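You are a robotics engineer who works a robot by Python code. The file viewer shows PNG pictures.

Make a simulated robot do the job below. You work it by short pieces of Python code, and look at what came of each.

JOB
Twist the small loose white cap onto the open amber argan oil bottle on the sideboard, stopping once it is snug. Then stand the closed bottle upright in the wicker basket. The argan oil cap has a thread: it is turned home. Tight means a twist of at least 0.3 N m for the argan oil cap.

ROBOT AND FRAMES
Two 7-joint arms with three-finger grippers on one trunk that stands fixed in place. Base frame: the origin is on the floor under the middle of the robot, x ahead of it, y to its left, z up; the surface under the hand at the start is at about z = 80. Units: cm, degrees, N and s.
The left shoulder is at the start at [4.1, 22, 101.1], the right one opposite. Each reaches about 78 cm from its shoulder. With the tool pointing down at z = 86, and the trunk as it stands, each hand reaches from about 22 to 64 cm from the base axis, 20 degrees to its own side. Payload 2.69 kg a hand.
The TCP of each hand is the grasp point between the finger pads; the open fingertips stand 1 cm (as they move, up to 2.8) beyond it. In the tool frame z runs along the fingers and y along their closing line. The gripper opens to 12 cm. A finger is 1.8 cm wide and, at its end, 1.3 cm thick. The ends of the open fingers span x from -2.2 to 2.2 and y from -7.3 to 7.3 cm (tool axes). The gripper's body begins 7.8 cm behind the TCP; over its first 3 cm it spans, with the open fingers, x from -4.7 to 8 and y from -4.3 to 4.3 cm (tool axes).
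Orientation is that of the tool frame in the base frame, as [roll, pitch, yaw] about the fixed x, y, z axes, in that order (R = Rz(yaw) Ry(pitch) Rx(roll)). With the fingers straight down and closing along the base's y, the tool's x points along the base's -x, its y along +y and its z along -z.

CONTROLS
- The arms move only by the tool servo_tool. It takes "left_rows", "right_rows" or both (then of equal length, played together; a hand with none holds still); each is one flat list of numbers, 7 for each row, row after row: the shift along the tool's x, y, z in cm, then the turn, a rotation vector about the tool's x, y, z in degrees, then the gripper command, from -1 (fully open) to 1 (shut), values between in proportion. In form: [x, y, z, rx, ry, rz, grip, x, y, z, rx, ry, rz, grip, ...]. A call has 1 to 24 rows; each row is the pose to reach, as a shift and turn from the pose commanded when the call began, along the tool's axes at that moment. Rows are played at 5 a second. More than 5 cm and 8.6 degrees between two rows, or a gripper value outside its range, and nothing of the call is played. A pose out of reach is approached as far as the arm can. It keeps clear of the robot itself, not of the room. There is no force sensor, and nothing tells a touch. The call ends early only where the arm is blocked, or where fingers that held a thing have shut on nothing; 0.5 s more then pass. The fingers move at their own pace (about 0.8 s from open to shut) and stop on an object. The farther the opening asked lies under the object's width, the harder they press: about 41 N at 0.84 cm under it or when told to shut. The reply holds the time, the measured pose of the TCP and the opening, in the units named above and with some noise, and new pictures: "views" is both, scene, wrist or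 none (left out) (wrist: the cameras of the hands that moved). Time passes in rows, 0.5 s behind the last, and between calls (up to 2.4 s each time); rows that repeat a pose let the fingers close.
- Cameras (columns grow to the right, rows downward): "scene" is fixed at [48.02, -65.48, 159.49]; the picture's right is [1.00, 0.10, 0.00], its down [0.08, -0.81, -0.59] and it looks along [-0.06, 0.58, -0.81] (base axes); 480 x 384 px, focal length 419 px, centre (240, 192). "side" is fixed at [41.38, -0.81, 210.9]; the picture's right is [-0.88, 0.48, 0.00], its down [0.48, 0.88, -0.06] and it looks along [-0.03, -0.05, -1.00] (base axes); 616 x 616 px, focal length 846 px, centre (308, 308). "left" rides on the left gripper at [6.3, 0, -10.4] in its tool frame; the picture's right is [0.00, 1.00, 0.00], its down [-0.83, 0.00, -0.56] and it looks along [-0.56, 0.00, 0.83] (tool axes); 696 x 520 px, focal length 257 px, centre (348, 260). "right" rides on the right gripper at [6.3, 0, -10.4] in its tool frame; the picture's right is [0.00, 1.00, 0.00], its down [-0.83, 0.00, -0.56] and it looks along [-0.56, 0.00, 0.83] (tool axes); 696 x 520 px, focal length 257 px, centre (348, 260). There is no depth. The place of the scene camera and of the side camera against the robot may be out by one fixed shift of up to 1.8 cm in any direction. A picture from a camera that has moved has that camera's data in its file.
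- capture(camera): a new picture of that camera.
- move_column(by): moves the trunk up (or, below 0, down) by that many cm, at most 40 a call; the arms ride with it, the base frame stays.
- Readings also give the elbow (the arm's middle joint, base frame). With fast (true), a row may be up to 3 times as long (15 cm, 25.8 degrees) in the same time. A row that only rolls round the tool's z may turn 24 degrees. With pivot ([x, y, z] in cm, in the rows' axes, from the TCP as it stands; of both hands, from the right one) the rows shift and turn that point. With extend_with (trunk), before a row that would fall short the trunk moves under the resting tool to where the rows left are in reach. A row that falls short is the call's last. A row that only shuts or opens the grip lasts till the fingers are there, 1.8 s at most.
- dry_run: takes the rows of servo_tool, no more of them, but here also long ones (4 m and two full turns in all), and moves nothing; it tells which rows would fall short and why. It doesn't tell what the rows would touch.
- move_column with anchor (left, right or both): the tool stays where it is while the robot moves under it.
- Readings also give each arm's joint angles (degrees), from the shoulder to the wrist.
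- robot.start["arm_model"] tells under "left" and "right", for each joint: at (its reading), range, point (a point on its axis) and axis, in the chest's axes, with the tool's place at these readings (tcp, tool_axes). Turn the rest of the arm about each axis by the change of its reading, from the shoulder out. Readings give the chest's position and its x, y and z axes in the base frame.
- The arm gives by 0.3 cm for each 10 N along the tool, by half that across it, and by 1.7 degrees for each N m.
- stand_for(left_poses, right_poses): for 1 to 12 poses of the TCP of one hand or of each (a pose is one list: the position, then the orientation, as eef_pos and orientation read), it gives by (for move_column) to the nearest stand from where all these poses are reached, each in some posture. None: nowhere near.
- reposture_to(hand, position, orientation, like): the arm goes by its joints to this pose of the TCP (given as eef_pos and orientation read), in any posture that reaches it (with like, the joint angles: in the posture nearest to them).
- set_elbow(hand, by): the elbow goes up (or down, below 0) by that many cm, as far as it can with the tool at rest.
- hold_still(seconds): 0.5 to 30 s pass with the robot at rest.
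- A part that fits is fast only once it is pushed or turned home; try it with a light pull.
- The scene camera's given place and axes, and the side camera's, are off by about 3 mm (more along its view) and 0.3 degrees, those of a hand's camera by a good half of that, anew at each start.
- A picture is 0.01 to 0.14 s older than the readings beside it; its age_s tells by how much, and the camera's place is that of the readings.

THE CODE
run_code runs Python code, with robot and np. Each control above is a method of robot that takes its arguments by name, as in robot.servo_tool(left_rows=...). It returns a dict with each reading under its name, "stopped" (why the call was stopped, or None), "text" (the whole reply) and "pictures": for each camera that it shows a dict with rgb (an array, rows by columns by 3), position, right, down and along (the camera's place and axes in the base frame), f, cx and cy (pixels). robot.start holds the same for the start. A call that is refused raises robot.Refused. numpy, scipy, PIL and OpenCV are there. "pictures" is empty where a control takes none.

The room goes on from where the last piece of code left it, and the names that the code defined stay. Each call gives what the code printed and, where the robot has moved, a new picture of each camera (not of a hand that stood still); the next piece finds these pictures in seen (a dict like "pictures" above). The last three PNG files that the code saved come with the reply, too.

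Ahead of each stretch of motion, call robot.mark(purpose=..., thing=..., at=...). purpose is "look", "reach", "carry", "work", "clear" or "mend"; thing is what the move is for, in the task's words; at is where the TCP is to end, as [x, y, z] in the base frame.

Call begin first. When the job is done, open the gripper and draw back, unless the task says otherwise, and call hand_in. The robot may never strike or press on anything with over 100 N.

Request:
begin()

```text
The code runs in /workdir/runs/start0.
time: 0.0
left_eef_pos: [38.98, 11.46, 110.14]
left_orientation: [-179.9, 0.0, -179.9]
left_finger_gap: 11.98
left_joint angles: [169.6, 19.4, 62.2, 75.1, -37.9, -102.0, 47.5]
left_elbow: [20.27, 29.47, 124.31]
right_eef_pos: [35.5, -19.91, 108.89]
right_orientation: [179.9, 0.2, 180.0]
right_finger_gap: 12.0
right_joint angles: [169.6, 38.6, 69.0, 91.1, -45.7, -106.8, 50.9]
right_elbow: [17.76, -38.02, 121.06]
trunk travel left (down, up): [-37.8, 6.0]
chest position: [2.23, 0.02, 101.85]
chest axes: [[0.9298, -0.0004, -0.368], [0.0004, 1.0, 0.0], [0.368, -0.0001, 0.9298]]
at 0 s; pictures: scene, right, left, side
```

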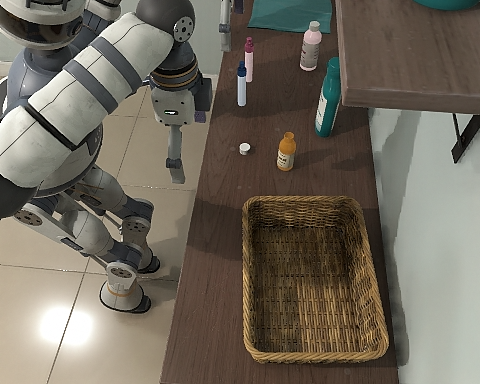

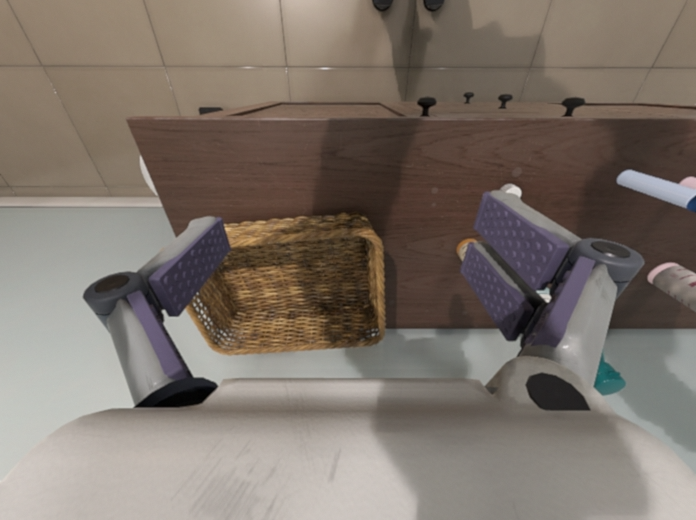

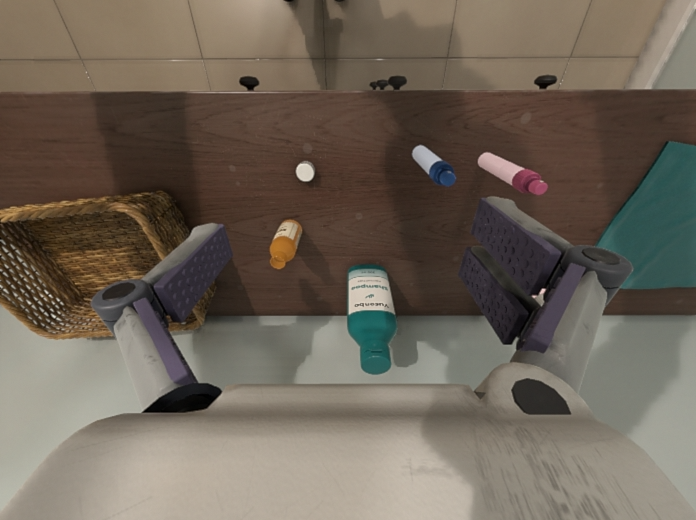

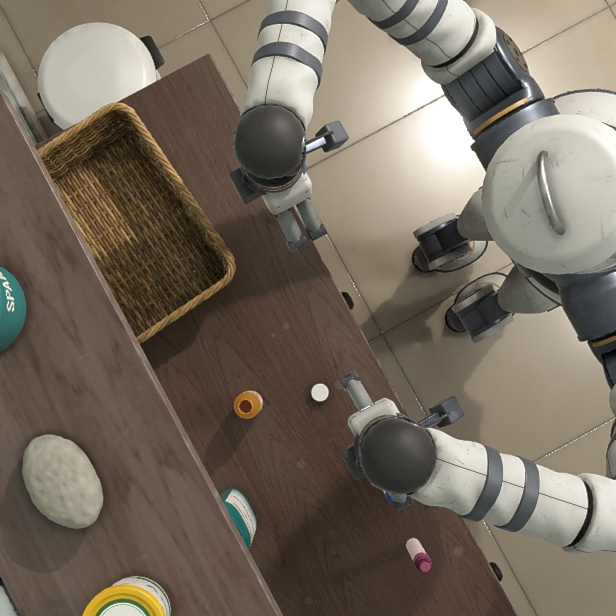

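```python
from PIL import Image
import json
S=robot.start
print(S.keys())
P=S['pictures']
for k,v in P.items():
    print(k,{a:(np.round(b,3).tolist() if a!='rgb' else b.shape) for a,b in v.items() if not isinstance(b,str)})
print(S['arm_model'])
def crop(p,box,s,name):
    im=Image.fromarray(p['rgb']).crop(box); im=im.resize((im.width*s,im.height*s),Image.BICUBIC); im.save(name)
crop(P['scene'],(220,110,320,190),9,'a.png')
crop(P['side'],(220,360,340,440),8,'b.png')
crop(P['left'],(250,150,340,280),7,'c.png')
```

```text
dict_keys(['stopped', 'text', 'time', 'left_eef_pos', 'left_orientation', 'left_finger_gap', 'left_joint angles', 'left_elbow', 'right_eef_pos', 'right_orientation', 'right_finger_gap', 'right_joint angles', 'right_elbow', 'trunk travel left (down, up)', 'chest position', 'chest axes', 'pictures', 'arm_model'])
scene {'position': [48.02, -65.48, 159.49], 'right': [0.995, 0.096, 0.0], 'down': [0.078, -0.807, -0.585], 'along': [-0.056, 0.583, -0.811], 'f': 419.0, 'cx': 240.0, 'cy': 192.0, 'age_s': 0.062, 'rgb': (384, 480, 3)}
right {'position': [28.93, -19.89, 119.45], 'right': [-0.003, 1.0, 0.002], 'down': [0.83, 0.001, 0.558], 'along': [0.558, 0.003, -0.83], 'f': 257.0, 'cx': 348.0, 'cy': 260.0, 'age_s': 0.046, 'rgb': (520, 696, 3)}
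left {'position': [32.78, 11.47, 120.56], 'right': [0.004, 1.0, 0.002], 'down': [0.83, -0.005, 0.558], 'along': [0.558, -0.001, -0.83], 'f': 257.0, 'cx': 348.0, 'cy': 260.0, 'age_s': 0.029, 'rgb': (520, 696, 3)}
side {'position': [41.38, -0.81, 210.9], 'right': [-0.879, 0.477, 0.0], 'down': [0.477, 0.877, -0.06], 'along': [-0.028, -0.052, -0.998], 'f': 846.2, 'cx': 308.0, 'cy': 308.0, 'age_s': 0.079, 'rgb': (616, 616, 3)}
{'left': {'at': [169.6, 19.38, 62.22, 75.08, -37.87, -101.97, 47.48], 'range': [[-66.0, 170.0], [-23.0, 147.0], [-147.0, 147.0], [2.0, 144.0], [-164.0, 164.0], [-115.0, 115.0], [-172.0, 172.0]], 'point': [[2.0, 15.42, 0.0], [2.0, 22.02, 0.0], [3.49, 24.92, 8.11], [8.41, 29.32, 27.6], [13.13, 24.64, 33.74], [22.97, 11.46, 41.72], [24.99, 11.46, 36.61]], 'axis': [[0.0, -1.0, 0.0], [-0.9836, 0.0, 0.1806], [-0.1704, -0.3319, -0.9278], [0.8423, 0.4397, -0.3119], [-0.5381, 0.721, -0.4367], [-0.6851, -0.6759, -0.2718], [-0.3688, 0.0001, 0.9295]], 'slides': [False, False, False, False, False, False, False], 'tcp': [31.09, 11.46, 21.24], 'tool_axes': [[-0.9295, -0.0001, -0.3688], [0.0, 1.0, -0.0001], [0.3688, -0.0001, -0.9295]]}, 'right': {'at': [169.6, 38.65, 69.02, 91.11, -45.74, -106.81, 50.9], 'range': [[-66.0, 170.0], [-23.0, 147.0], [-147.0, 147.0], [2.0, 144.0], [-164.0, 164.0], [-115.0, 115.0], [-172.0, 172.0]], 'point': [[2.0, -15.42, 0.0], [2.0, -22.02, 0.0], [3.23, -27.48, 6.71], [7.4, -38.14, 23.81], [11.74, -33.5, 30.26], [20.05, -19.95, 39.29], [22.08, -19.94, 34.18]], 'axis': [[0.0, -1.0, 0.0], [0.9836, 0.0, -0.1806], [0.141, -0.6245, 0.7682], [-0.878, 0.2796, 0.3886], [0.4546, 0.7412, 0.4938], [0.7201, -0.6322, 0.2859], [0.3703, 0.0017, -0.9289]], 'slides': [False, False, False, False, False, False, False], 'tcp': [28.21, -19.91, 18.81], 'tool_axes':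 [[-0.9289, 0.0019, -0.3703], [0.0011, 1.0, 0.0022], [0.3703, 0.0017, -0.9289]]}}
at 0 s; pictures: a.png, b.png, c.png
```

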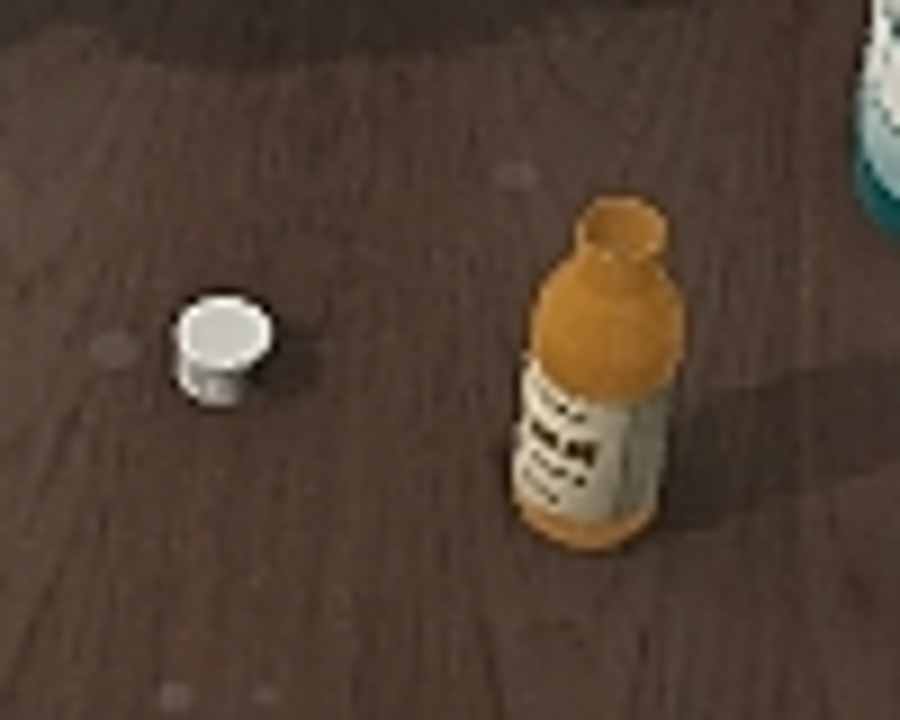

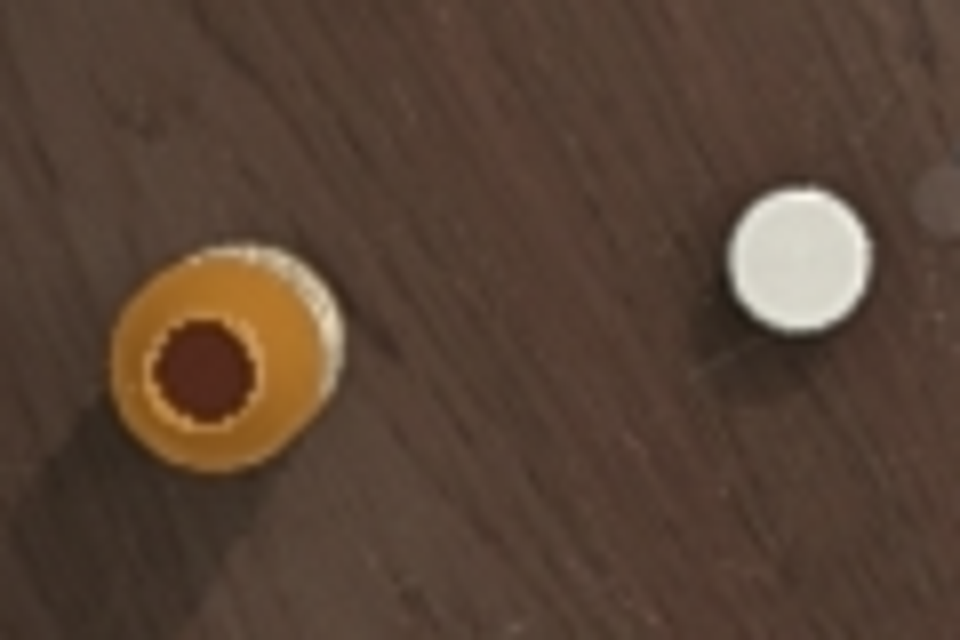

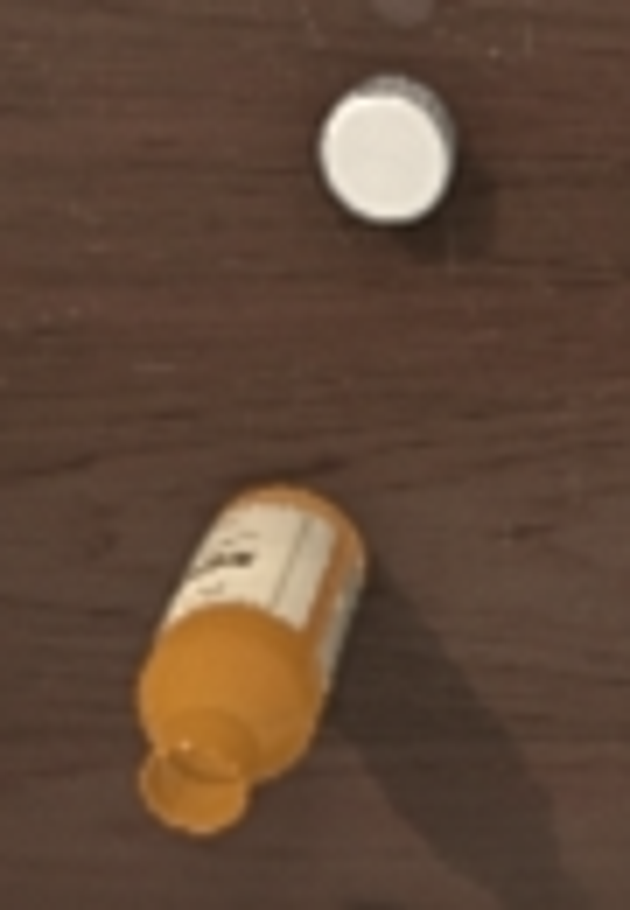

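```python
from scipy.spatial.transform import Rotation as Rot, Slerp
from scipy.optimize import least_squares
def ray(p,u,v):
    d=np.array(p['along'])+np.array(p['right'])*(u-p['cx'])/p['f']+np.array(p['down'])*(v-p['cy'])/p['f']
    return np.array(p['position'],float),d/np.linalg.norm(d)
def proj(p,X):
    d=np.array(X,float)-np.array(p['position'])
    z=d@np.array(p['along'])
    return np.stack([p['cx']+p['f']*(d@np.array(p['right']))/z,p['cy']+p['f']*(d@np.array(p['down']))/z],-1)
def onz(p,u,v,z):
    o,d=ray(p,u,v); return o+d*(z-o[2])/d[2]
def tri(obs):
    A=np.zeros((3,3));b=np.zeros(3)
    for p,u,v in obs:
        o,d=ray(p,u,v);M=np.eye(3)-np.outer(d,d);A+=M;b+=M@o
    X=np.linalg.solve(A,b)
    return X.round(2),[np.round(proj(p,X)-[u,v],1).tolist() for p,u,v in obs]
sc,sd,L,Rr=P['scene'],P['side'],P['left'],P['right']
print('cap',tri([(sc,244.9,146.8),(sd,320,392.5)]),tri([(sc,244.9,146.8),(sd,320,392.5),(L,305,172.6)]),tri([(Rr,512,191),(L,305,172.6)]))
print('mouth',tri([(sc,289.1,135.6),(sd,245.6,406.4)]),tri([(sc,289.1,135.6),(sd,245.6,406.4),(L,277.7,262.7)]))
crop(Rr,(400,140,560,280),6,'a.png')
crop(L,(150,120,390,240),5,'b.png')
crop(sc,(180,0,480,384),3,'c.png')
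```

```text
cap (array([42.37,  4.61, 81.36]), [[-0.5, -0.0], [-0.7, 0.5]]) (array([42.68,  4.79, 81.43]), [[0.7, -0.6], [-1.9, 2.5], [-2.4, -4.5]]) (array([42.64,  5.16, 81.31]), [[-1.3, 4.7], [0.1, -5.0]])
mouth (array([52.58,  0.92, 90.28]), [[-0.8, -0.0], [-1.2, 0.7]]) (array([52.82,  1.13, 90.42]), [[0.3, -1.1], [-2.0, 2.9], [-2.9, -3.7]])
at 0 s; pictures: a.png, b.png, c.png
```

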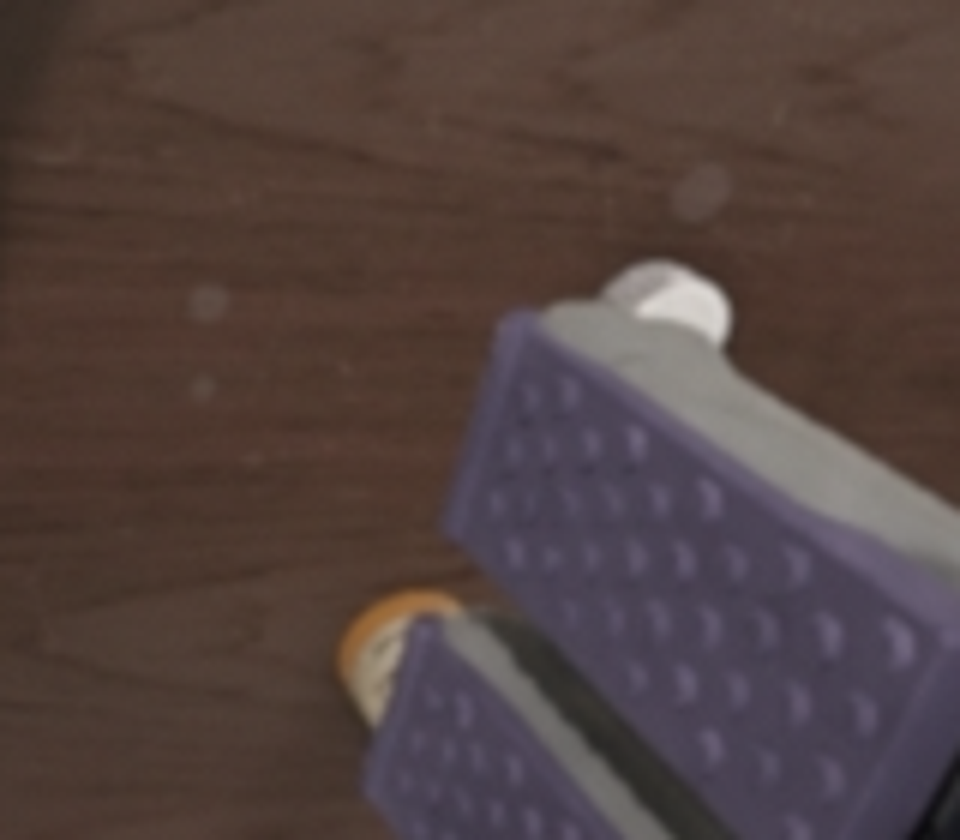

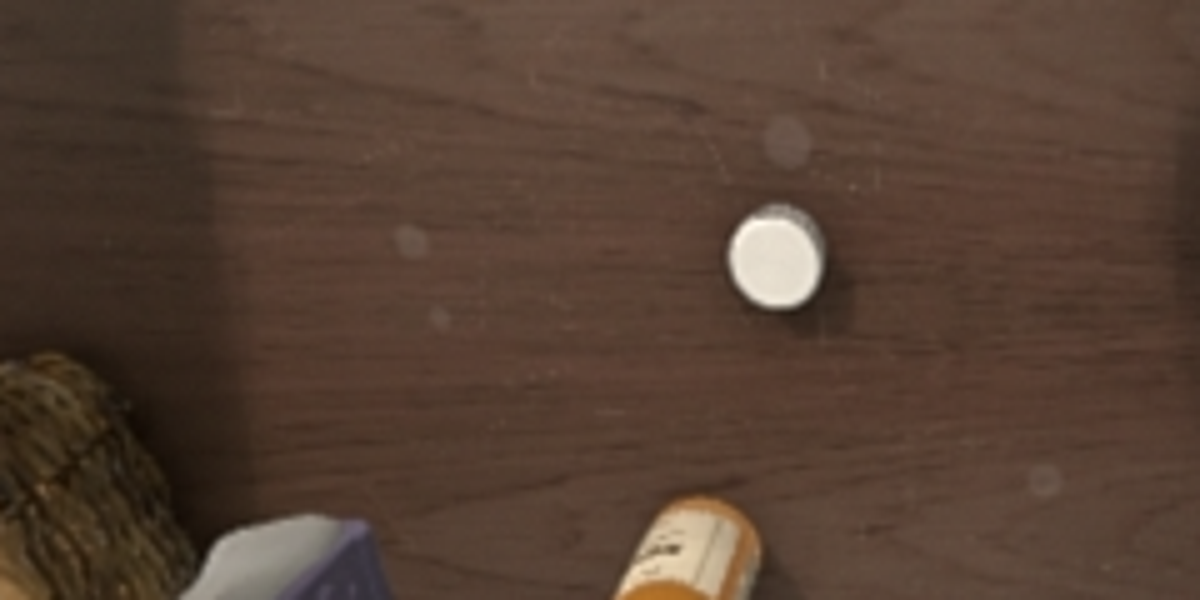

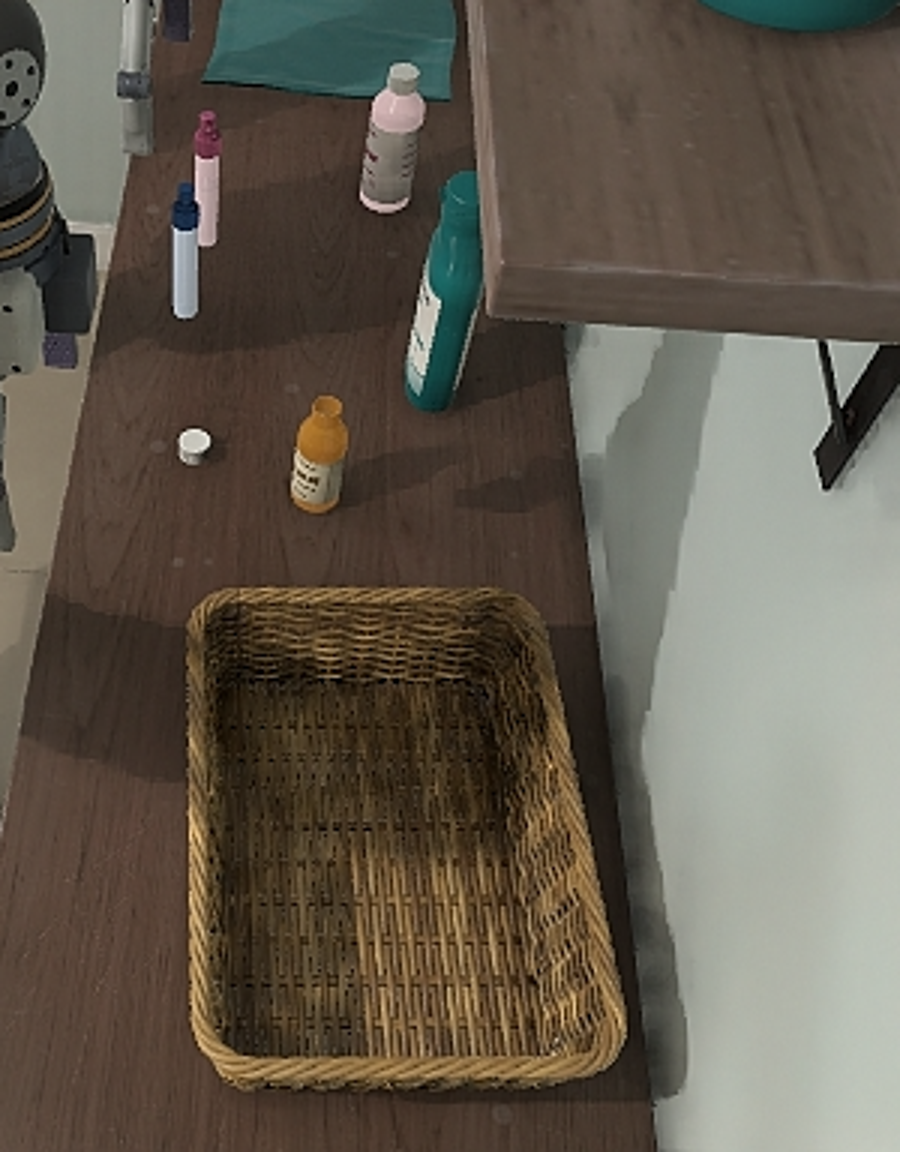

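```python
print('A',tri([(L,307.6,148.2),(Rr,516.8,171.8)]),tri([(sc,232.6,148.9),(sd,338.1,385.4)]))
print('B',tri([(L,232,168.2),(Rr,434.7,190.3)]),tri([(sc,239.7,187.3),(sd,286,327)]))
print('C',tri([(L,238,183.6),(Rr,433.8,204.3)]))
for z in (110,115,120,125,130,135):
    print(z,onz(sd,0,65,z).round(1),onz(sd,272,616,z).round(1),onz(sc,180+497/3,262/3,z).round(1),onz(sc,180+470/3,0,z).round(1))
crop(sd,(0,40,320,360),3,'a.png')
crop(Rr,(140,180,420,380),4,'b.png')
crop(sd,(180,300,500,616),3,'c.png')
```

```text
A (array([39.81,  5.63, 79.98]), [[0.1, -2.9], [-0.9, 2.7]]) (array([39.31,  5.05, 79.76]), [[-0.2, -0.0], [-0.2, 0.2]])
B (array([42.65, -6.19, 79.96]), [[-0.1, -2.4], [-0.5, 2.3]]) (array([42.17, -6.72, 79.61]), [[-0.5, -0.0], [-0.7, 0.5]])
C (array([45.01, -5.87, 79.89]), [[0.0, -2.5], [-0.4, 2.3]])
110 [ 57.3 -50.  110. ] [ 59.4  23.6 110. ] [ 61.1  -5.3 110. ] [ 60.6  23.4 110. ]
115 [ 56.5 -47.5 115. ] [ 58.5  22.4 115. ] [ 59.8 -11.4 115. ] [ 59.3  14.4 115. ]
120 [ 55.7 -45.1 120. ] [ 57.6  21.2 120. ] [ 58.5 -17.4 120. ] [ 58.1   5.5 120. ]
125 [ 54.9 -42.7 125. ] [ 56.7  20.  125. ] [ 57.1 -23.5 125. ] [ 56.8  -3.5 125. ]
130 [ 54.1 -40.2 130. ] [ 55.8  18.7 130. ] [ 55.8 -29.6 130. ] [ 55.5 -12.5 130. ]
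135 [ 53.3 -37.8 135. ] [ 55.   17.5 135. ] [ 54.5 -35.7 135. ] [ 54.3 -21.5 135. ]
at 0 s; pictures: a.png, b.png, c.png
```

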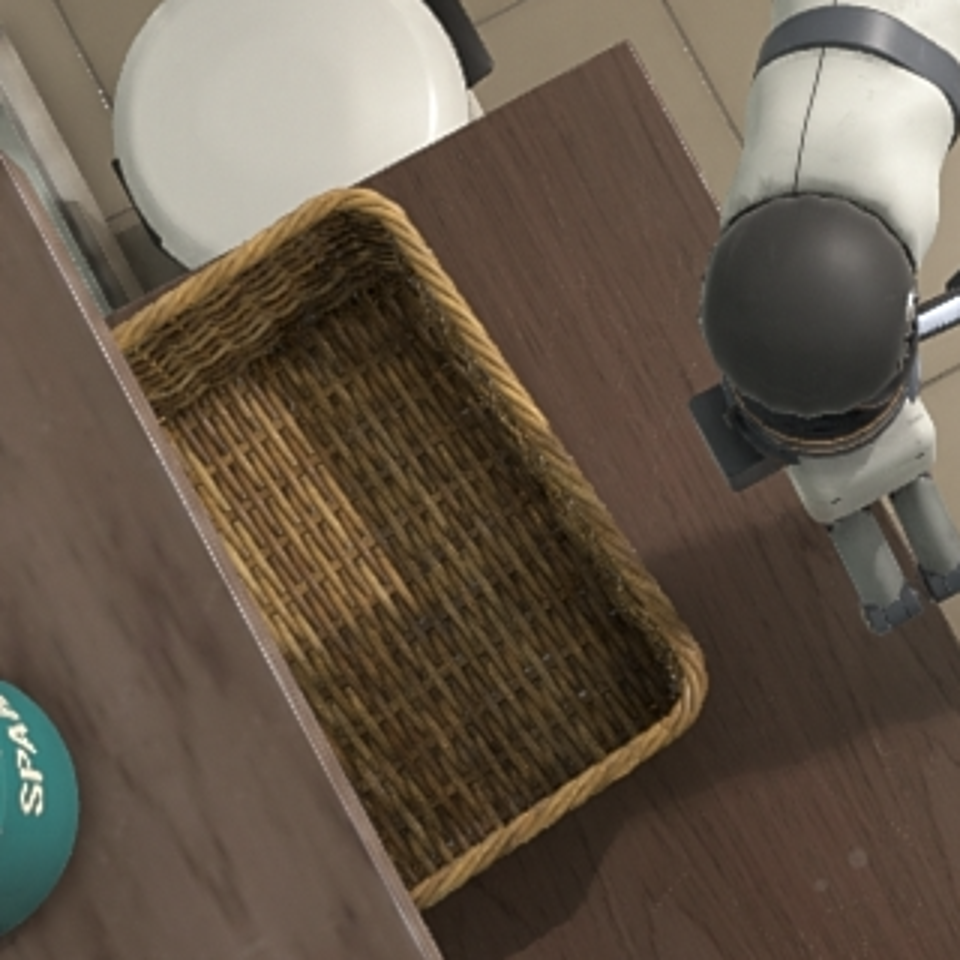

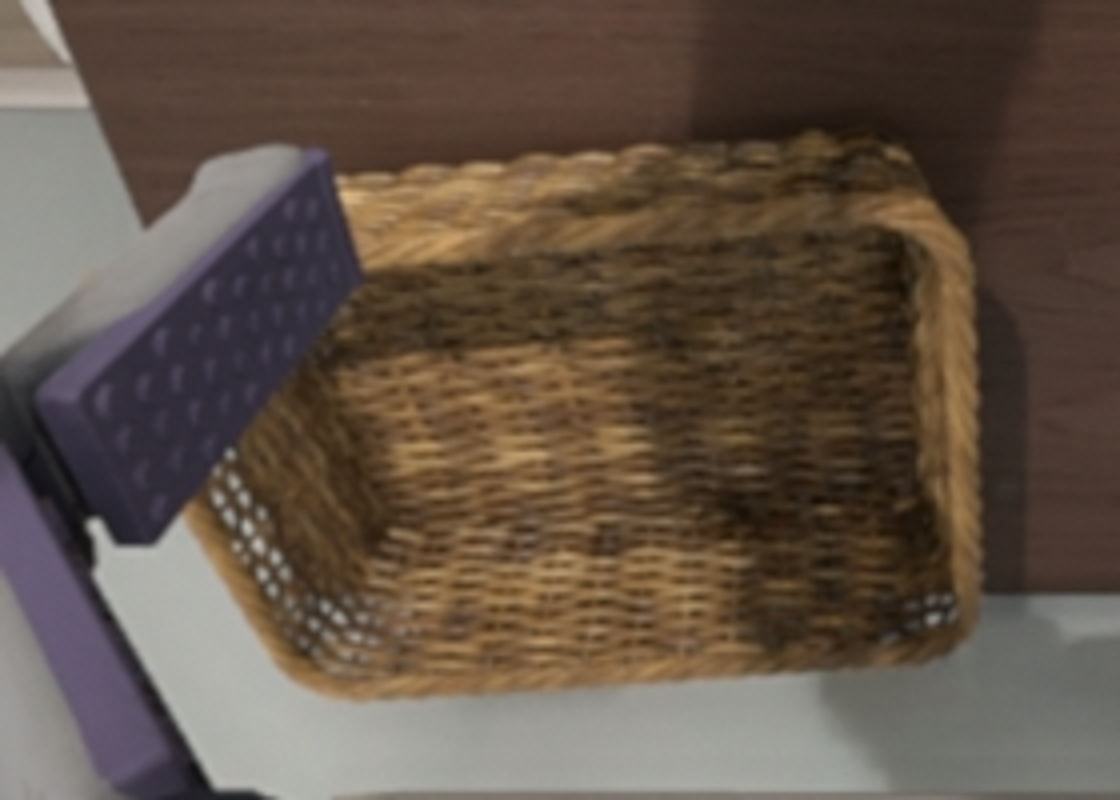

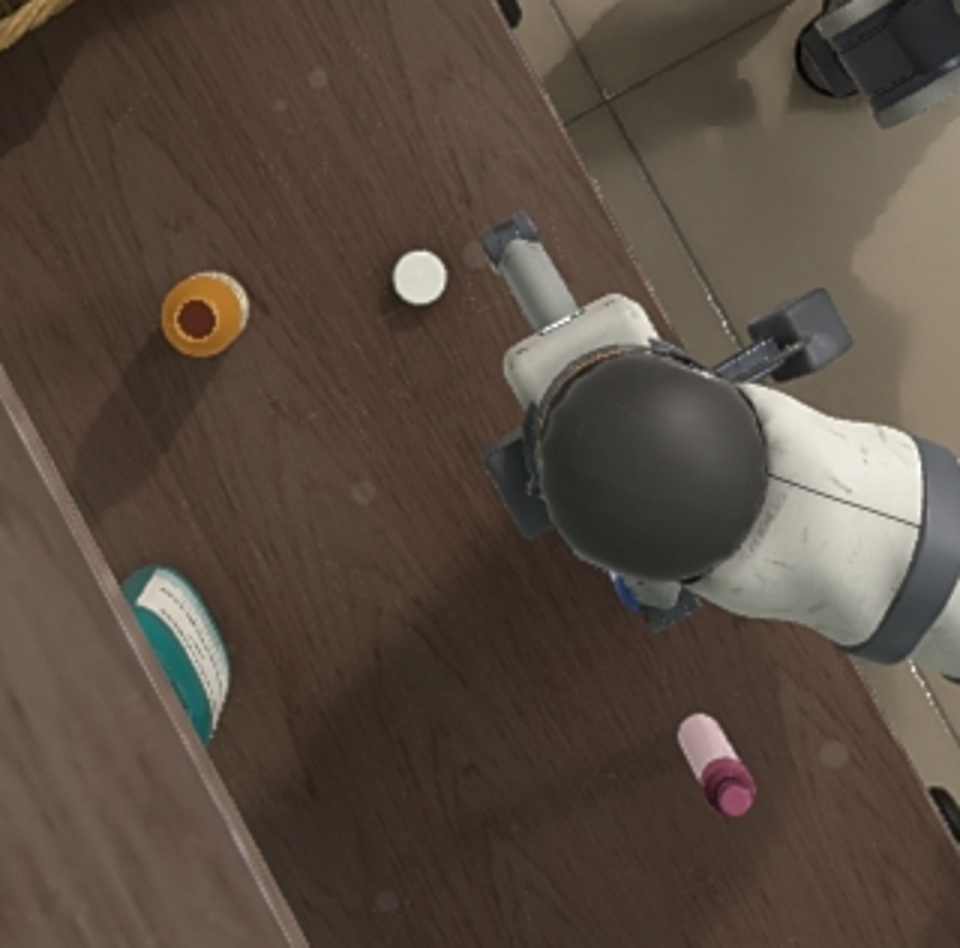

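```python
SH=np.array([0.49,0.55,0.3])
def fix(p):
    q=dict(p);q['position']=np.array(p['position'])+SH;return q
sc,sd=fix(P['scene']),fix(P['side'])
f1=lambda u,v,z:onz(sc,180+u/3,v/3,z)[:2].round(1).tolist()
f2=lambda u,v,z:onz(sd,u/3,40+v/3,z)[:2].round(1).tolist()
f3=lambda u,v,z:onz(Rr,140+u/4,180+v/4,z)[:2].round(1).tolist()
for z in (88,89,90,91):
    print(z)
    print(' yhigh',f1(225,596,z),f1(505,597,z),'|',f2(670,730,z),f2(430,890,z),'|',f3(950,290,z),f3(965,600,z))
    print(' ylow',f1(250,1068,z),f1(580,1068,z),'|',f2(320,205,z),f2(120,340,z))
    print(' xlow',f1(197,630,z),f1(203,1020,z),'|',f2(685,650,z),f2(400,230,z),'|',f3(860,210,z),f3(400,250,z))
    print(' xhigh',f1(540,630,z),f1(615,1020,z),'|',f3(900,655,z),f3(380,690,z))
print('shelf',tri([(sc,180+497/3,262/3),(sd,5,98)]))
for z in (130,135,140): print(onz(sd,10,107,z),onz(sd,280,616,z),onz(sc,180+497/3,262/3,z),onz(sc,180+487/3,315/3,z-3))
print('shampoo top',tri([(sc,180+463/3,183/3),(L,376,362)]))
print('blue top',tri([(sc,180+185/3,188/3),(L,448,179)]))
print('pink top',tri([(sc,180+208/3,116/3),(L,540,187)]))
for z in (118,120,122,124): print(z,'cam',onz(sd,180+820/3,300+290/3,z).round(1),onz(sd,180+850/3,300+345/3,z).round(1),'box',onz(sd,180+487/3,300+462/3,z).round(1),onz(sd,180+528/3,300+538/3,z).round(1))
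print(robot.stand_for(left_poses=[[53.1,1.5,92,180,0,180],[53.1,1.5,96,180,0,180],[42.8,5.2,83,180,0,180]])['text'])
print(robot.stand_for(right_poses=[[53.1,1.5,92,180,0,180],[53.1,1.5,96,180,0,180],[42.8,5.2,83,180,0,180]])['text'])
crop(sc,(120,0,260,200),5,'a.png')
```

```text
88
 yhigh [46.8, -14.7] [66.2, -13.0] | [47.5, -15.8] [61.4, -14.5] | [48.7, -15.5] [65.3, -13.7]
 ylow [50.6, -46.1] [68.6, -44.4] | [50.4, -46.9] [62.2, -45.7]
 xlow [45.1, -17.8] [47.8, -43.8] | [45.0, -18.9] [47.5, -44.0] | [45.5, -18.8] [47.1, -35.0]
 xhigh [68.5, -15.5] [70.8, -41.6] | [69.1, -16.5] [71.7, -41.6]
89
 yhigh [46.9, -15.4] [66.0, -13.7] | [47.5, -15.7] [61.3, -14.4] | [48.1, -15.6] [64.1, -13.9]
 ylow [50.5, -46.4] [68.3, -44.7] | [50.3, -46.6] [62.0, -45.3]
 xlow [45.2, -18.4] [47.8, -44.1] | [45.0, -18.8] [47.5, -43.6] | [45.0, -18.9] [46.5, -34.5]
 xhigh [68.2, -16.2] [70.5, -41.9] | [67.8, -16.6] [70.4, -41.0]
90
 yhigh [46.9, -16.1] [65.7, -14.4] | [47.4, -15.6] [61.1, -14.3] | [47.5, -15.8] [63.0, -14.1]
 ylow [50.5, -46.7] [68.0, -45.0] | [50.3, -46.2] [61.8, -44.9]
 xlow [45.2, -19.1] [47.8, -44.4] | [45.0, -18.6] [47.4, -43.2] | [44.4, -18.9] [46.0, -34.0]
 xhigh [67.9, -16.9] [70.2, -42.2] | [66.5, -16.7] [69.0, -40.3]
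91
 yhigh [46.9, -16.8] [65.5, -15.1] | [47.4, -15.4] [60.9, -14.2] | [46.9, -15.9] [61.8, -14.3]
 ylow [50.5, -46.9] [67.8, -45.3] | [50.2, -45.8] [61.7, -44.6]
 xlow [45.3, -19.7] [47.8, -44.7] | [44.9, -18.5] [47.4, -42.9] | [43.9, -18.9] [45.4, -33.5]
 xhigh [67.6, -17.6] [69.9, -42.6] | [65.3, -16.8] [67.7, -39.6]
shelf (array([ 55.01, -34.54, 134.79]), [[-1.2, 0.0], [-1.0, 0.4]])
[ 55.7114646  -35.64915241 130.        ] [ 55.72656862  19.72694798 130.        ] [ 56.38312089 -28.6916574  130.        ] [ 56.64464298 -28.12553006 127.        ]
[ 54.85915767 -33.47001741 135.        ] [ 54.87333164  18.49622458 135.        ] [ 55.06168402 -34.77395727 135.        ] [ 55.40422777 -33.73767857 132.        ]
[ 54.00685074 -31.29088241 140.        ] [ 54.02009466  17.26550118 140.        ] [ 53.74024715 -40.85625713 140.        ] [ 54.16381255 -39.34982708 137.        ]
shampoo top (array([ 61.85,  15.06, 100.9 ]), [[-0.6, 1.0], [1.0, 1.8]])
blue top (array([40.6 , 21.7 , 94.19]), [[0.0, -0.0], [-0.0, 0.0]])
pink top (array([41.58, 31.51, 94.29]), [[-0.4, 0.4], [0.7, 1.3]])
118 cam [ 29.9  11.  118. ] [ 29.9  13.3 118. ] box [ 43.5  10.7 118. ] [ 43.5  13.8 118. ]
120 cam [ 30.1  10.8 120. ] [ 30.1  13.  120. ] box [ 43.5  10.4 120. ] [ 43.5  13.5 120. ]
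122 cam [ 30.4  10.5 122. ] [ 30.4  12.7 122. ] box [ 43.5  10.2 122. ] [ 43.5  13.2 122. ]
124 cam [ 30.6  10.3 124. ] [ 30.6  12.4 124. ] box [ 43.4  10.  124. ] [ 43.4  12.9 124. ]
by: None
by: None
at 0 s; pictures: scene, side, a.png
```

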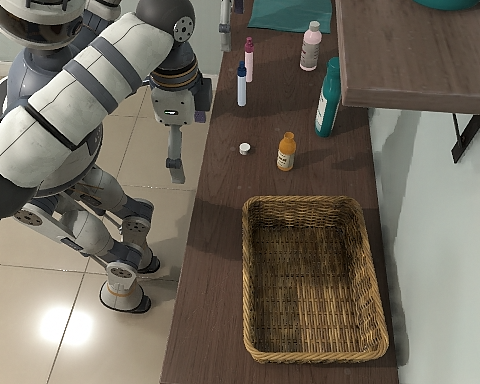

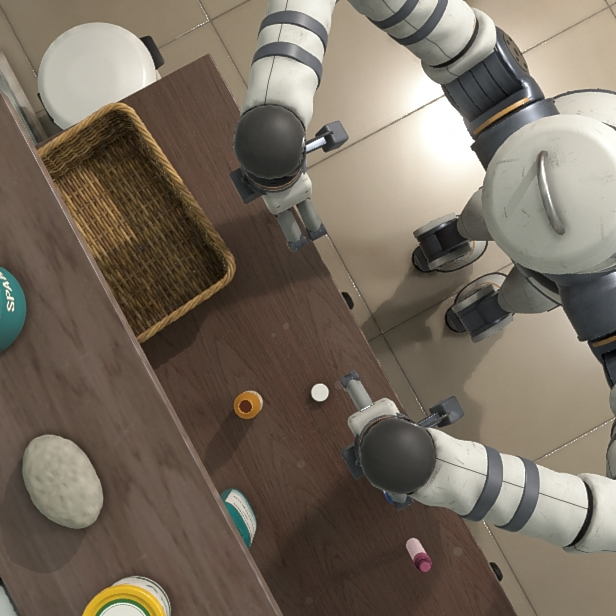

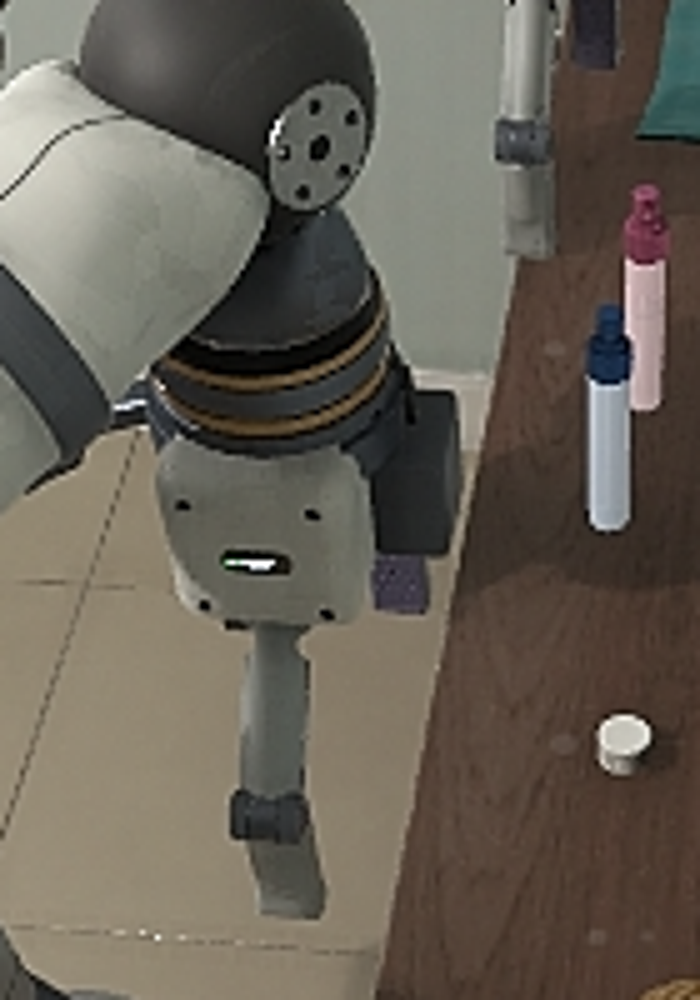

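```python
AM=S['arm_model']
state=dict(S)
def fk(h,q,st=None):
    st=st or state
    m=AM[h];Rm=np.eye(3);t=np.zeros(3);pts=[]
    for i in range(7):
        p=np.array(m['point'][i]);a=np.array(m['axis'][i]);a=a/np.linalg.norm(a)
        pts.append(Rm@p+t)
        Ri=Rot.from_rotvec(a*np.radians(q[i]-m['at'][i])).as_matrix()
        t=t+Rm@(p-Ri@p);Rm=Rm@Ri
    C=np.array(st['chest axes']).T;c=np.array(st['chest position'])
    return c+C@(Rm@np.array(m['tcp'])+t),C@Rm@np.array(m['tool_axes']).T,np.array([c+C@p for p in pts])
def ik(h,pos,Rt,q0,w=0.002):
    rg=np.array(AM[h]['range']);q0=np.clip(q0,rg[:,0]+.01,rg[:,1]-.01)
    def r(q):
        p,Rm,_=fk(h,q);return np.r_[p-pos,30*Rot.from_matrix(Rm@Rt.T).as_rotvec(),w*(q-q0)]
    s=least_squares(r,q0,bounds=(rg[:,0],rg[:,1]));return s.x,np.linalg.norm(s.fun[:6])
def E(o): return Rot.from_euler('xyz',o,degrees=True).as_matrix()
def eul(Rm): return Rot.from_matrix(Rm).as_euler('xyz',degrees=True)
def ori(az,tilt):  # fingers point toward azimuth az, tilt below horizontal; camera under/behind
    return Rot.from_euler('z',az,degrees=True).as_matrix()@Rot.from_euler('y',-(90-tilt),degrees=True).as_matrix()@np.diag([-1.,1,-1])
for h in ('left','right'):
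    p,Rm,pts=fk(h,S[h+'_joint angles']);print(p.round(2),eul(Rm).round(1),pts.round(1).tolist(),np.linalg.norm(pts[3]-pts[1]),np.linalg.norm(pts[5]-pts[3]))
cmd={h:[np.array(S[h+'_eef_pos'],float),E(S[h+'_orientation']),-1.] for h in ('left','right')}
def rows(h,poses):
    p0,R0,_=cmd[h];out=[]
    for p,Rm,g in poses:
        out+=list(R0.T@(np.array(p)-p0))+list(Rot.from_matrix(R0.T@Rm).as_rotvec(degrees=True))+[g]
    return [float(x) for x in out]
for x,y,z in [(53.1,1.5,92),(53.1,1.5,95),(51,2,96),(49,2,96),(47,1,96),(45,0,96)]:
    print(x,y,z,robot.dry_run(left_rows=rows('left',[([x,y,z],ori(0,90),-1)]))['text'])
    q,e=ik('left',np.array([x,y,z]),ori(0,90),S['left_joint angles']);print(q.round(0),round(e,2))
```

```text
[ 38.96  11.5  110.15] [ 180.    0. -180.] [[4.1, 15.4, 101.1], [4.1, 22.0, 101.1], [8.5, 24.9, 108.1], [20.2, 29.3, 124.4], [26.9, 24.7, 128.4], [39.0, 11.5, 132.2], [38.9, 11.5, 126.7]] 29.259460901465065 27.024411083437965
[ 35.37 -19.88 108.95] [1.799e+02 1.000e-01 1.799e+02] [[4.1, -15.4, 101.1], [4.1, -22.0, 101.1], [7.7, -27.5, 106.9], [17.9, -38.1, 121.3], [24.3, -33.5, 125.7], [35.3, -19.9, 131.0], [35.3, -19.9, 125.5]] 29.255266563686693 27.028199803728224
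53.1 1.5 92 every row is in reach
[138.  -7.  56.  39. -46. -90.  38.] 0.0
53.1 1.5 95 every row is in reach
[138.  -9.  56.  31. -45. -95.  35.] 0.0
51 2 96 every row is in reach
[144.  -3.  58.  46. -44. -91.  41.] 0.0
49 2 96 every row is in reach
[147.   0.  58.  57. -44. -88.  45.] 0.0
47 1 96 every row is in reach
[150.   1.  59.  63. -43. -86.  49.] 0.0
45 0 96 every row is in reach
[152.   2.  60.  69. -42. -84.  53.] 0.0
at 0 s; pictures: scene, side
```

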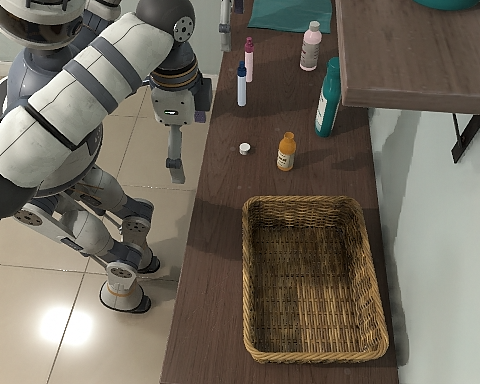

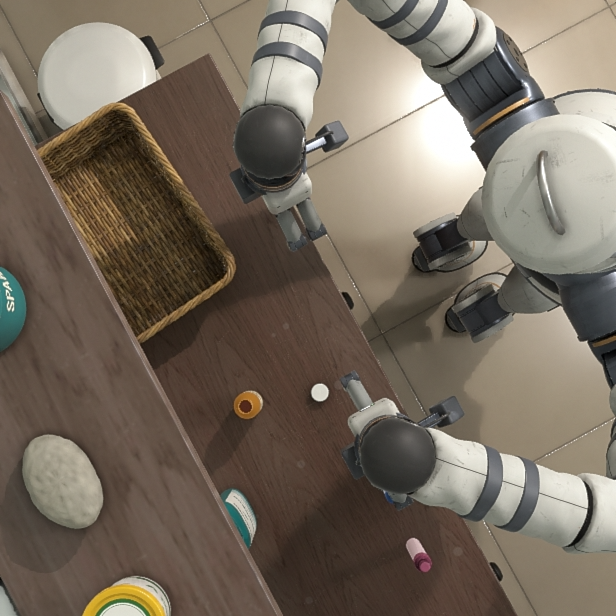

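```python
def snap(cams,n=4):
    out={};rd=[]
    for c in cams:
        ims=[]
        for i in range(n):
            r=robot.capture(camera=c);rd.append(r);ims.append(r['pictures'][c])
        p=dict(ims[-1]);p['rgb']=np.mean([i['rgb'] for i in ims],0).round().astype(np.uint8)
        for k in ('position','right','down','along'): p[k]=np.mean([i[k] for i in ims],0)
        out[c]=p
    return out,rd
o0,rd=snap(['left','right','scene','side'])
print(rd[0]['text'])
print([r.get('right_eef_pos') for r in rd]);print([r.get('right_orientation') for r in rd])
print([r['pictures']['right']['position'] for r in rd if 'right' in r['pictures']])
B=np.array([53.1,1.5,84.0]);RB=ori(40,35)
Pg=B-0.9*RB[:,2]
RK=ori(65,35);Pk=np.array([59,-25.5,84.8])-0.9*RK[:,2]
q=np.array(S['right_joint angles'])
for p,Rm in [(Pg-8*RB[:,2],RB),(Pg,RB),(Pg+[0,0,13],RB),(Pk+[0,0,12],RK),(Pk,RK)]:
    q,e=ik('right',p,Rm,q);print(p.round(1),q.round(0),round(e,2),fk('right',q)[2][[3,5]].round(0).tolist())
print(robot.dry_run(right_rows=rows('right',[(Pg-8*RB[:,2],RB,0),(Pg,RB,0),(Pg+[0,0,13],RB,0),(Pk+[0,0,12],RK,0),(Pk,RK,0)]))['text'])
print(robot.dry_run(left_rows=rows('left',[([42.9,5.2,88.5],ori(90,90),0),([42.9,5.2,83],ori(90,90),0),([44,5.2,97],ori(95,90),0),([53.1,1.5,95.5],ori(120,90),0),([53.1,1.5,92.5],ori(120,90),0),([53.1,1.5,92.5],ori(20,90),0),([53.1,1.5,92.5],ori(-80,90),0),([53.1,1.5,92.5],ori(-175,90),0)]))['text'])
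```

```text
taken
[None, None, None, None, None, None, None, None, None, None, None, None, None, None, None, None]
[None, None, None, None, None, None, None, None, None, None, None, None, None, None, None, None]
[array([ 28.93, -19.89, 119.45]), array([ 28.93, -19.89, 119.45]), array([ 28.93, -19.89, 119.45]), array([ 28.93, -19.89, 119.45])]
[47.5 -3.2 89.1] [ 123.   45.   79.  126. -133.  -46.   63.] 0.0 [[26.0, -41.0, 105.0], [34.0, -15.0, 102.0]]
[52.5  1.  84.5] [ 115.   33.   78.  110. -139.  -41.   63.] 0.0 [[30.0, -36.0, 102.0], [39.0, -11.0, 97.0]]
[52.5  1.  97.5] [ 130.   33.   86.  108. -112.  -48.   49.] 0.0 [[29.0, -36.0, 109.0], [39.0, -11.0, 110.0]]
[ 58.7 -26.2  97.3] [108.  48. 121.  56. -62. -80. -55.] 0.0 [[26.0, -42.0, 101.0], [51.0, -43.0, 110.0]]
[ 58.7 -26.2  85.3] [ 92.  49. 121.  60. -60. -70. -65.] 0.0 [[24.0, -43.0, 96.0], [51.0, -43.0, 98.0]]
every row is in reach
every row is in reach
at 0 s; pictures: scene, side
```

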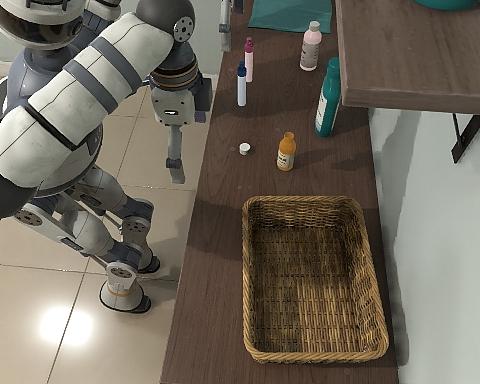

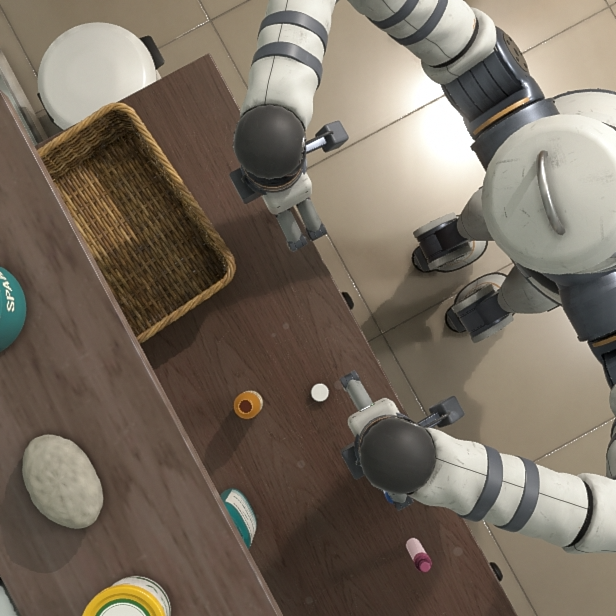

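```python
from scipy.interpolate import BSpline
cmd={'left':[np.array([38.97,11.48,110.15]),ori(0,90),-1.],'right':[np.array([35.42,-19.9,108.92]),E([179.95,0.07,179.95]),-1.]}
G=lambda gap:1-gap/6
def ease(n,a=0.25):
    t=np.linspace(0,1,401);v=np.minimum(1,np.minimum(t,1-t)/a);s=np.cumsum(v);s=(s-s[0])/(s[-1]-s[0])
    return np.interp(np.arange(1,n+1)/n,t,s)
def path(h,p1,R1=None,g1=None,n=10,via=(),rend=1.0,rstart=0.0,start=None):
    p0,R0,g0=start or cmd[h];R1=R0 if R1 is None else R1;g1=g0 if g1 is None else g1
    c=np.array([p0,*via,p1],float);k=min(3,len(c)-1)
    sp=BSpline(np.r_[[0]*k,np.linspace(0,1,len(c)-k+1),[1]*k],c,k)
    rv=Rot.from_matrix(R1@R0.T).as_rotvec();out=[]
    for s in ease(n):
        u=np.clip((s-rstart)/(rend-rstart),0,1)
        out.append((sp(s),Rot.from_rotvec(rv*u).as_matrix()@R0,g0+(g1-g0)*u))
    return out
log=[]
def go(left=None,right=None,quiet=False):
    global state
    kw={}
    if left: kw['left_rows']=rows('left',left)
    if right: kw['right_rows']=rows('right',right)
    r=robot.servo_tool(**kw);state={**state,**r}
    if r['stopped']: print('STOPPED',r['text'])
    for h,ps in (('left',left),('right',right)):
        if ps: cmd[h]=[np.array(ps[-1][0],float),ps[-1][1],ps[-1][2]]
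    log.append((r,{h:list(cmd[h]) for h in cmd}))
    for h in ('left','right'):
        print(h,r[h+'_eef_pos'],'dp',(np.array(r[h+'_eef_pos'])-cmd[h][0]).round(2),'dr',Rot.from_matrix(E(r[h+'_orientation'])@cmd[h][1].T).as_rotvec(degrees=True).round(2),'gap',r[h+'_finger_gap'],'' if quiet else r[h+'_joint angles'])
    if not quiet: print('t',r['time'],'chest',r['chest position'])
    return r
robot.mark(purpose='reach',thing='small white cap',at=[42.9,5.2,87.5])
r=go(left=path('left',[42.9,5.2,87.5],ori(90,90),G(5.5),n=15,via=[[42.9,5.2,100]]))
print(r['text'])
o1,_=snap(['left','scene','side'])
```

```text
left [42.93, 5.07, 87.39] dp [ 0.03 -0.13 -0.11] dr [0.1 0.1 0. ] gap 5.52 [154.9, 8.2, 46.7, 91.3, -41.7, -63.8, 143.8]
right [35.5, -19.91, 108.89] dp [ 0.08 -0.01 -0.03] dr [ 0.05 -0.13  0.05] gap 12.0 [169.7, 38.6, 69.1, 91.1, -45.7, -106.9, 50.9]
t 3.5 chest [2.26, 0.02, 101.8]
time: 3.5
left_eef_pos: [42.93, 5.07, 87.39]
left_orientation: [179.9, 0.1, -90.0]
left_finger_gap: 5.52
left_joint angles: [154.9, 8.2, 46.7, 91.3, -41.7, -63.8, 143.8]
left_elbow: [26.58, 24.18, 119.44]
right_eef_pos: [35.5, -19.91, 108.89]
right_orientation: [179.9, 0.2, 180.0]
right_finger_gap: 12.0
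right_joint angles: [169.7, 38.6, 69.1, 91.1, -45.7, -106.9, 50.9]
right_elbow: [17.93, -37.99, 121.11]
left joints allow a turn about the tool's z of: [330.0, -60.0]
trunk travel left (down, up): [-37.8, 6.0]
chest position: [2.26, 0.02, 101.8]
chest axes: [[0.9293, 0.0, -0.3695], [0.0, 1.0, 0.0], [0.3695, 0.0, 0.9293]]
at 4 s; pictures: scene, left, side
```

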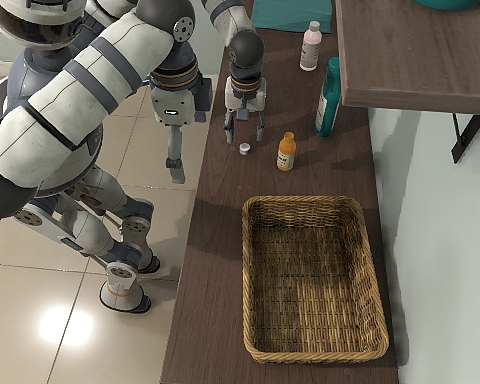

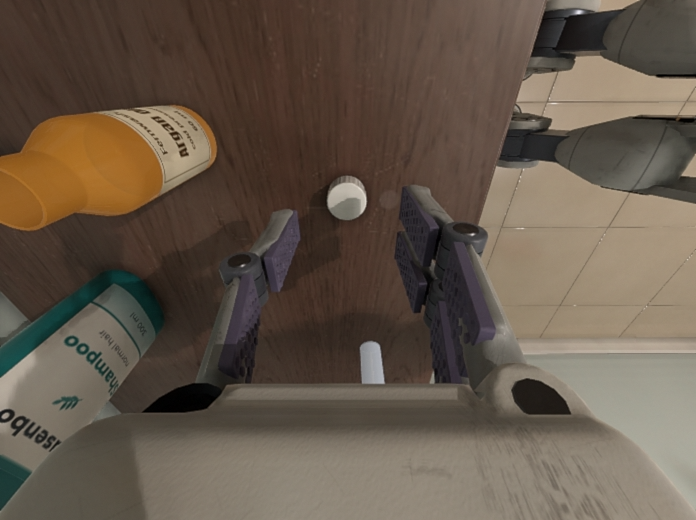

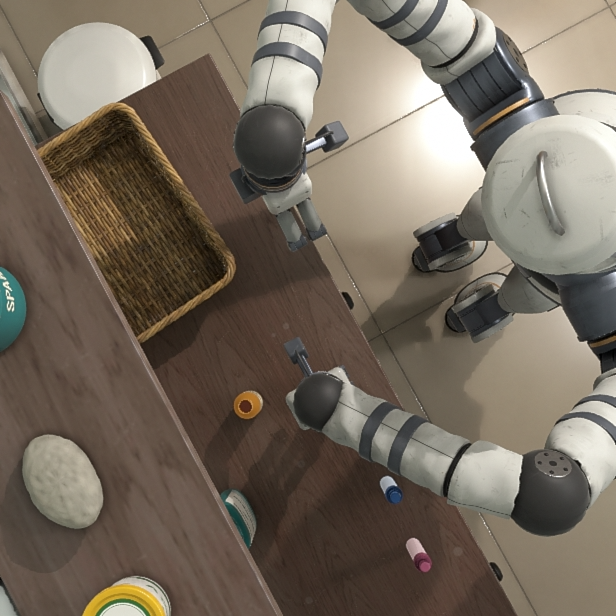

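```python
from PIL import ImageDraw
def circ(c,r,Rm=np.eye(3),n=48):
    a=np.linspace(0,2*np.pi,n,endpoint=False);return np.array(c)+r*(np.c_[np.cos(a),np.sin(a),0*a]@Rm.T)
def over(p,box,s,name,sets=()):
    im=Image.fromarray(p['rgb']).crop(box); im=im.resize((im.width*s,im.height*s),Image.BICUBIC);d=ImageDraw.Draw(im)
    for X,col in sets:
        for u,v in (proj(p,np.atleast_2d(X))-box[:2])*s: d.ellipse([u-1.5,v-1.5,u+1.5,v+1.5],fill=col)
    im.save(name)
L1=o1['left'];print({k:np.round(L1[k],3) for k in ('position','right','down','along')})
X,res=tri([(L1,346.8,201.5),(L,305,172.6)]);print(X,res)
over(L1,(260,160,450,300),6,'a.png',[(circ(X,1.38),'red'),(circ([X[0],X[1],80],1.38),'cyan')])
over(L1,(0,80,240,250),5,'b.png',[(circ([53.1,1.5,90.6],1.08),'red'),(circ([53.1,1.5,80],1.95),'cyan'),(circ([53.1,1.5,87],1.95),'lime')])
crop(o1['scene'],(210,70,310,180),9,'c.png')
```

```text
{'position': array([43.08, -1.33, 97.8 ]), 'right': array([-1.   ,  0.005,  0.002]), 'down': array([0.005, 0.83 , 0.557]), 'along': array([ 0.001,  0.557, -0.83 ])}
[43.25  5.04 81.37] [[-1.3, 0.7], [-0.3, -0.7]]
at 4 s; pictures: a.png, b.png, c.png
```

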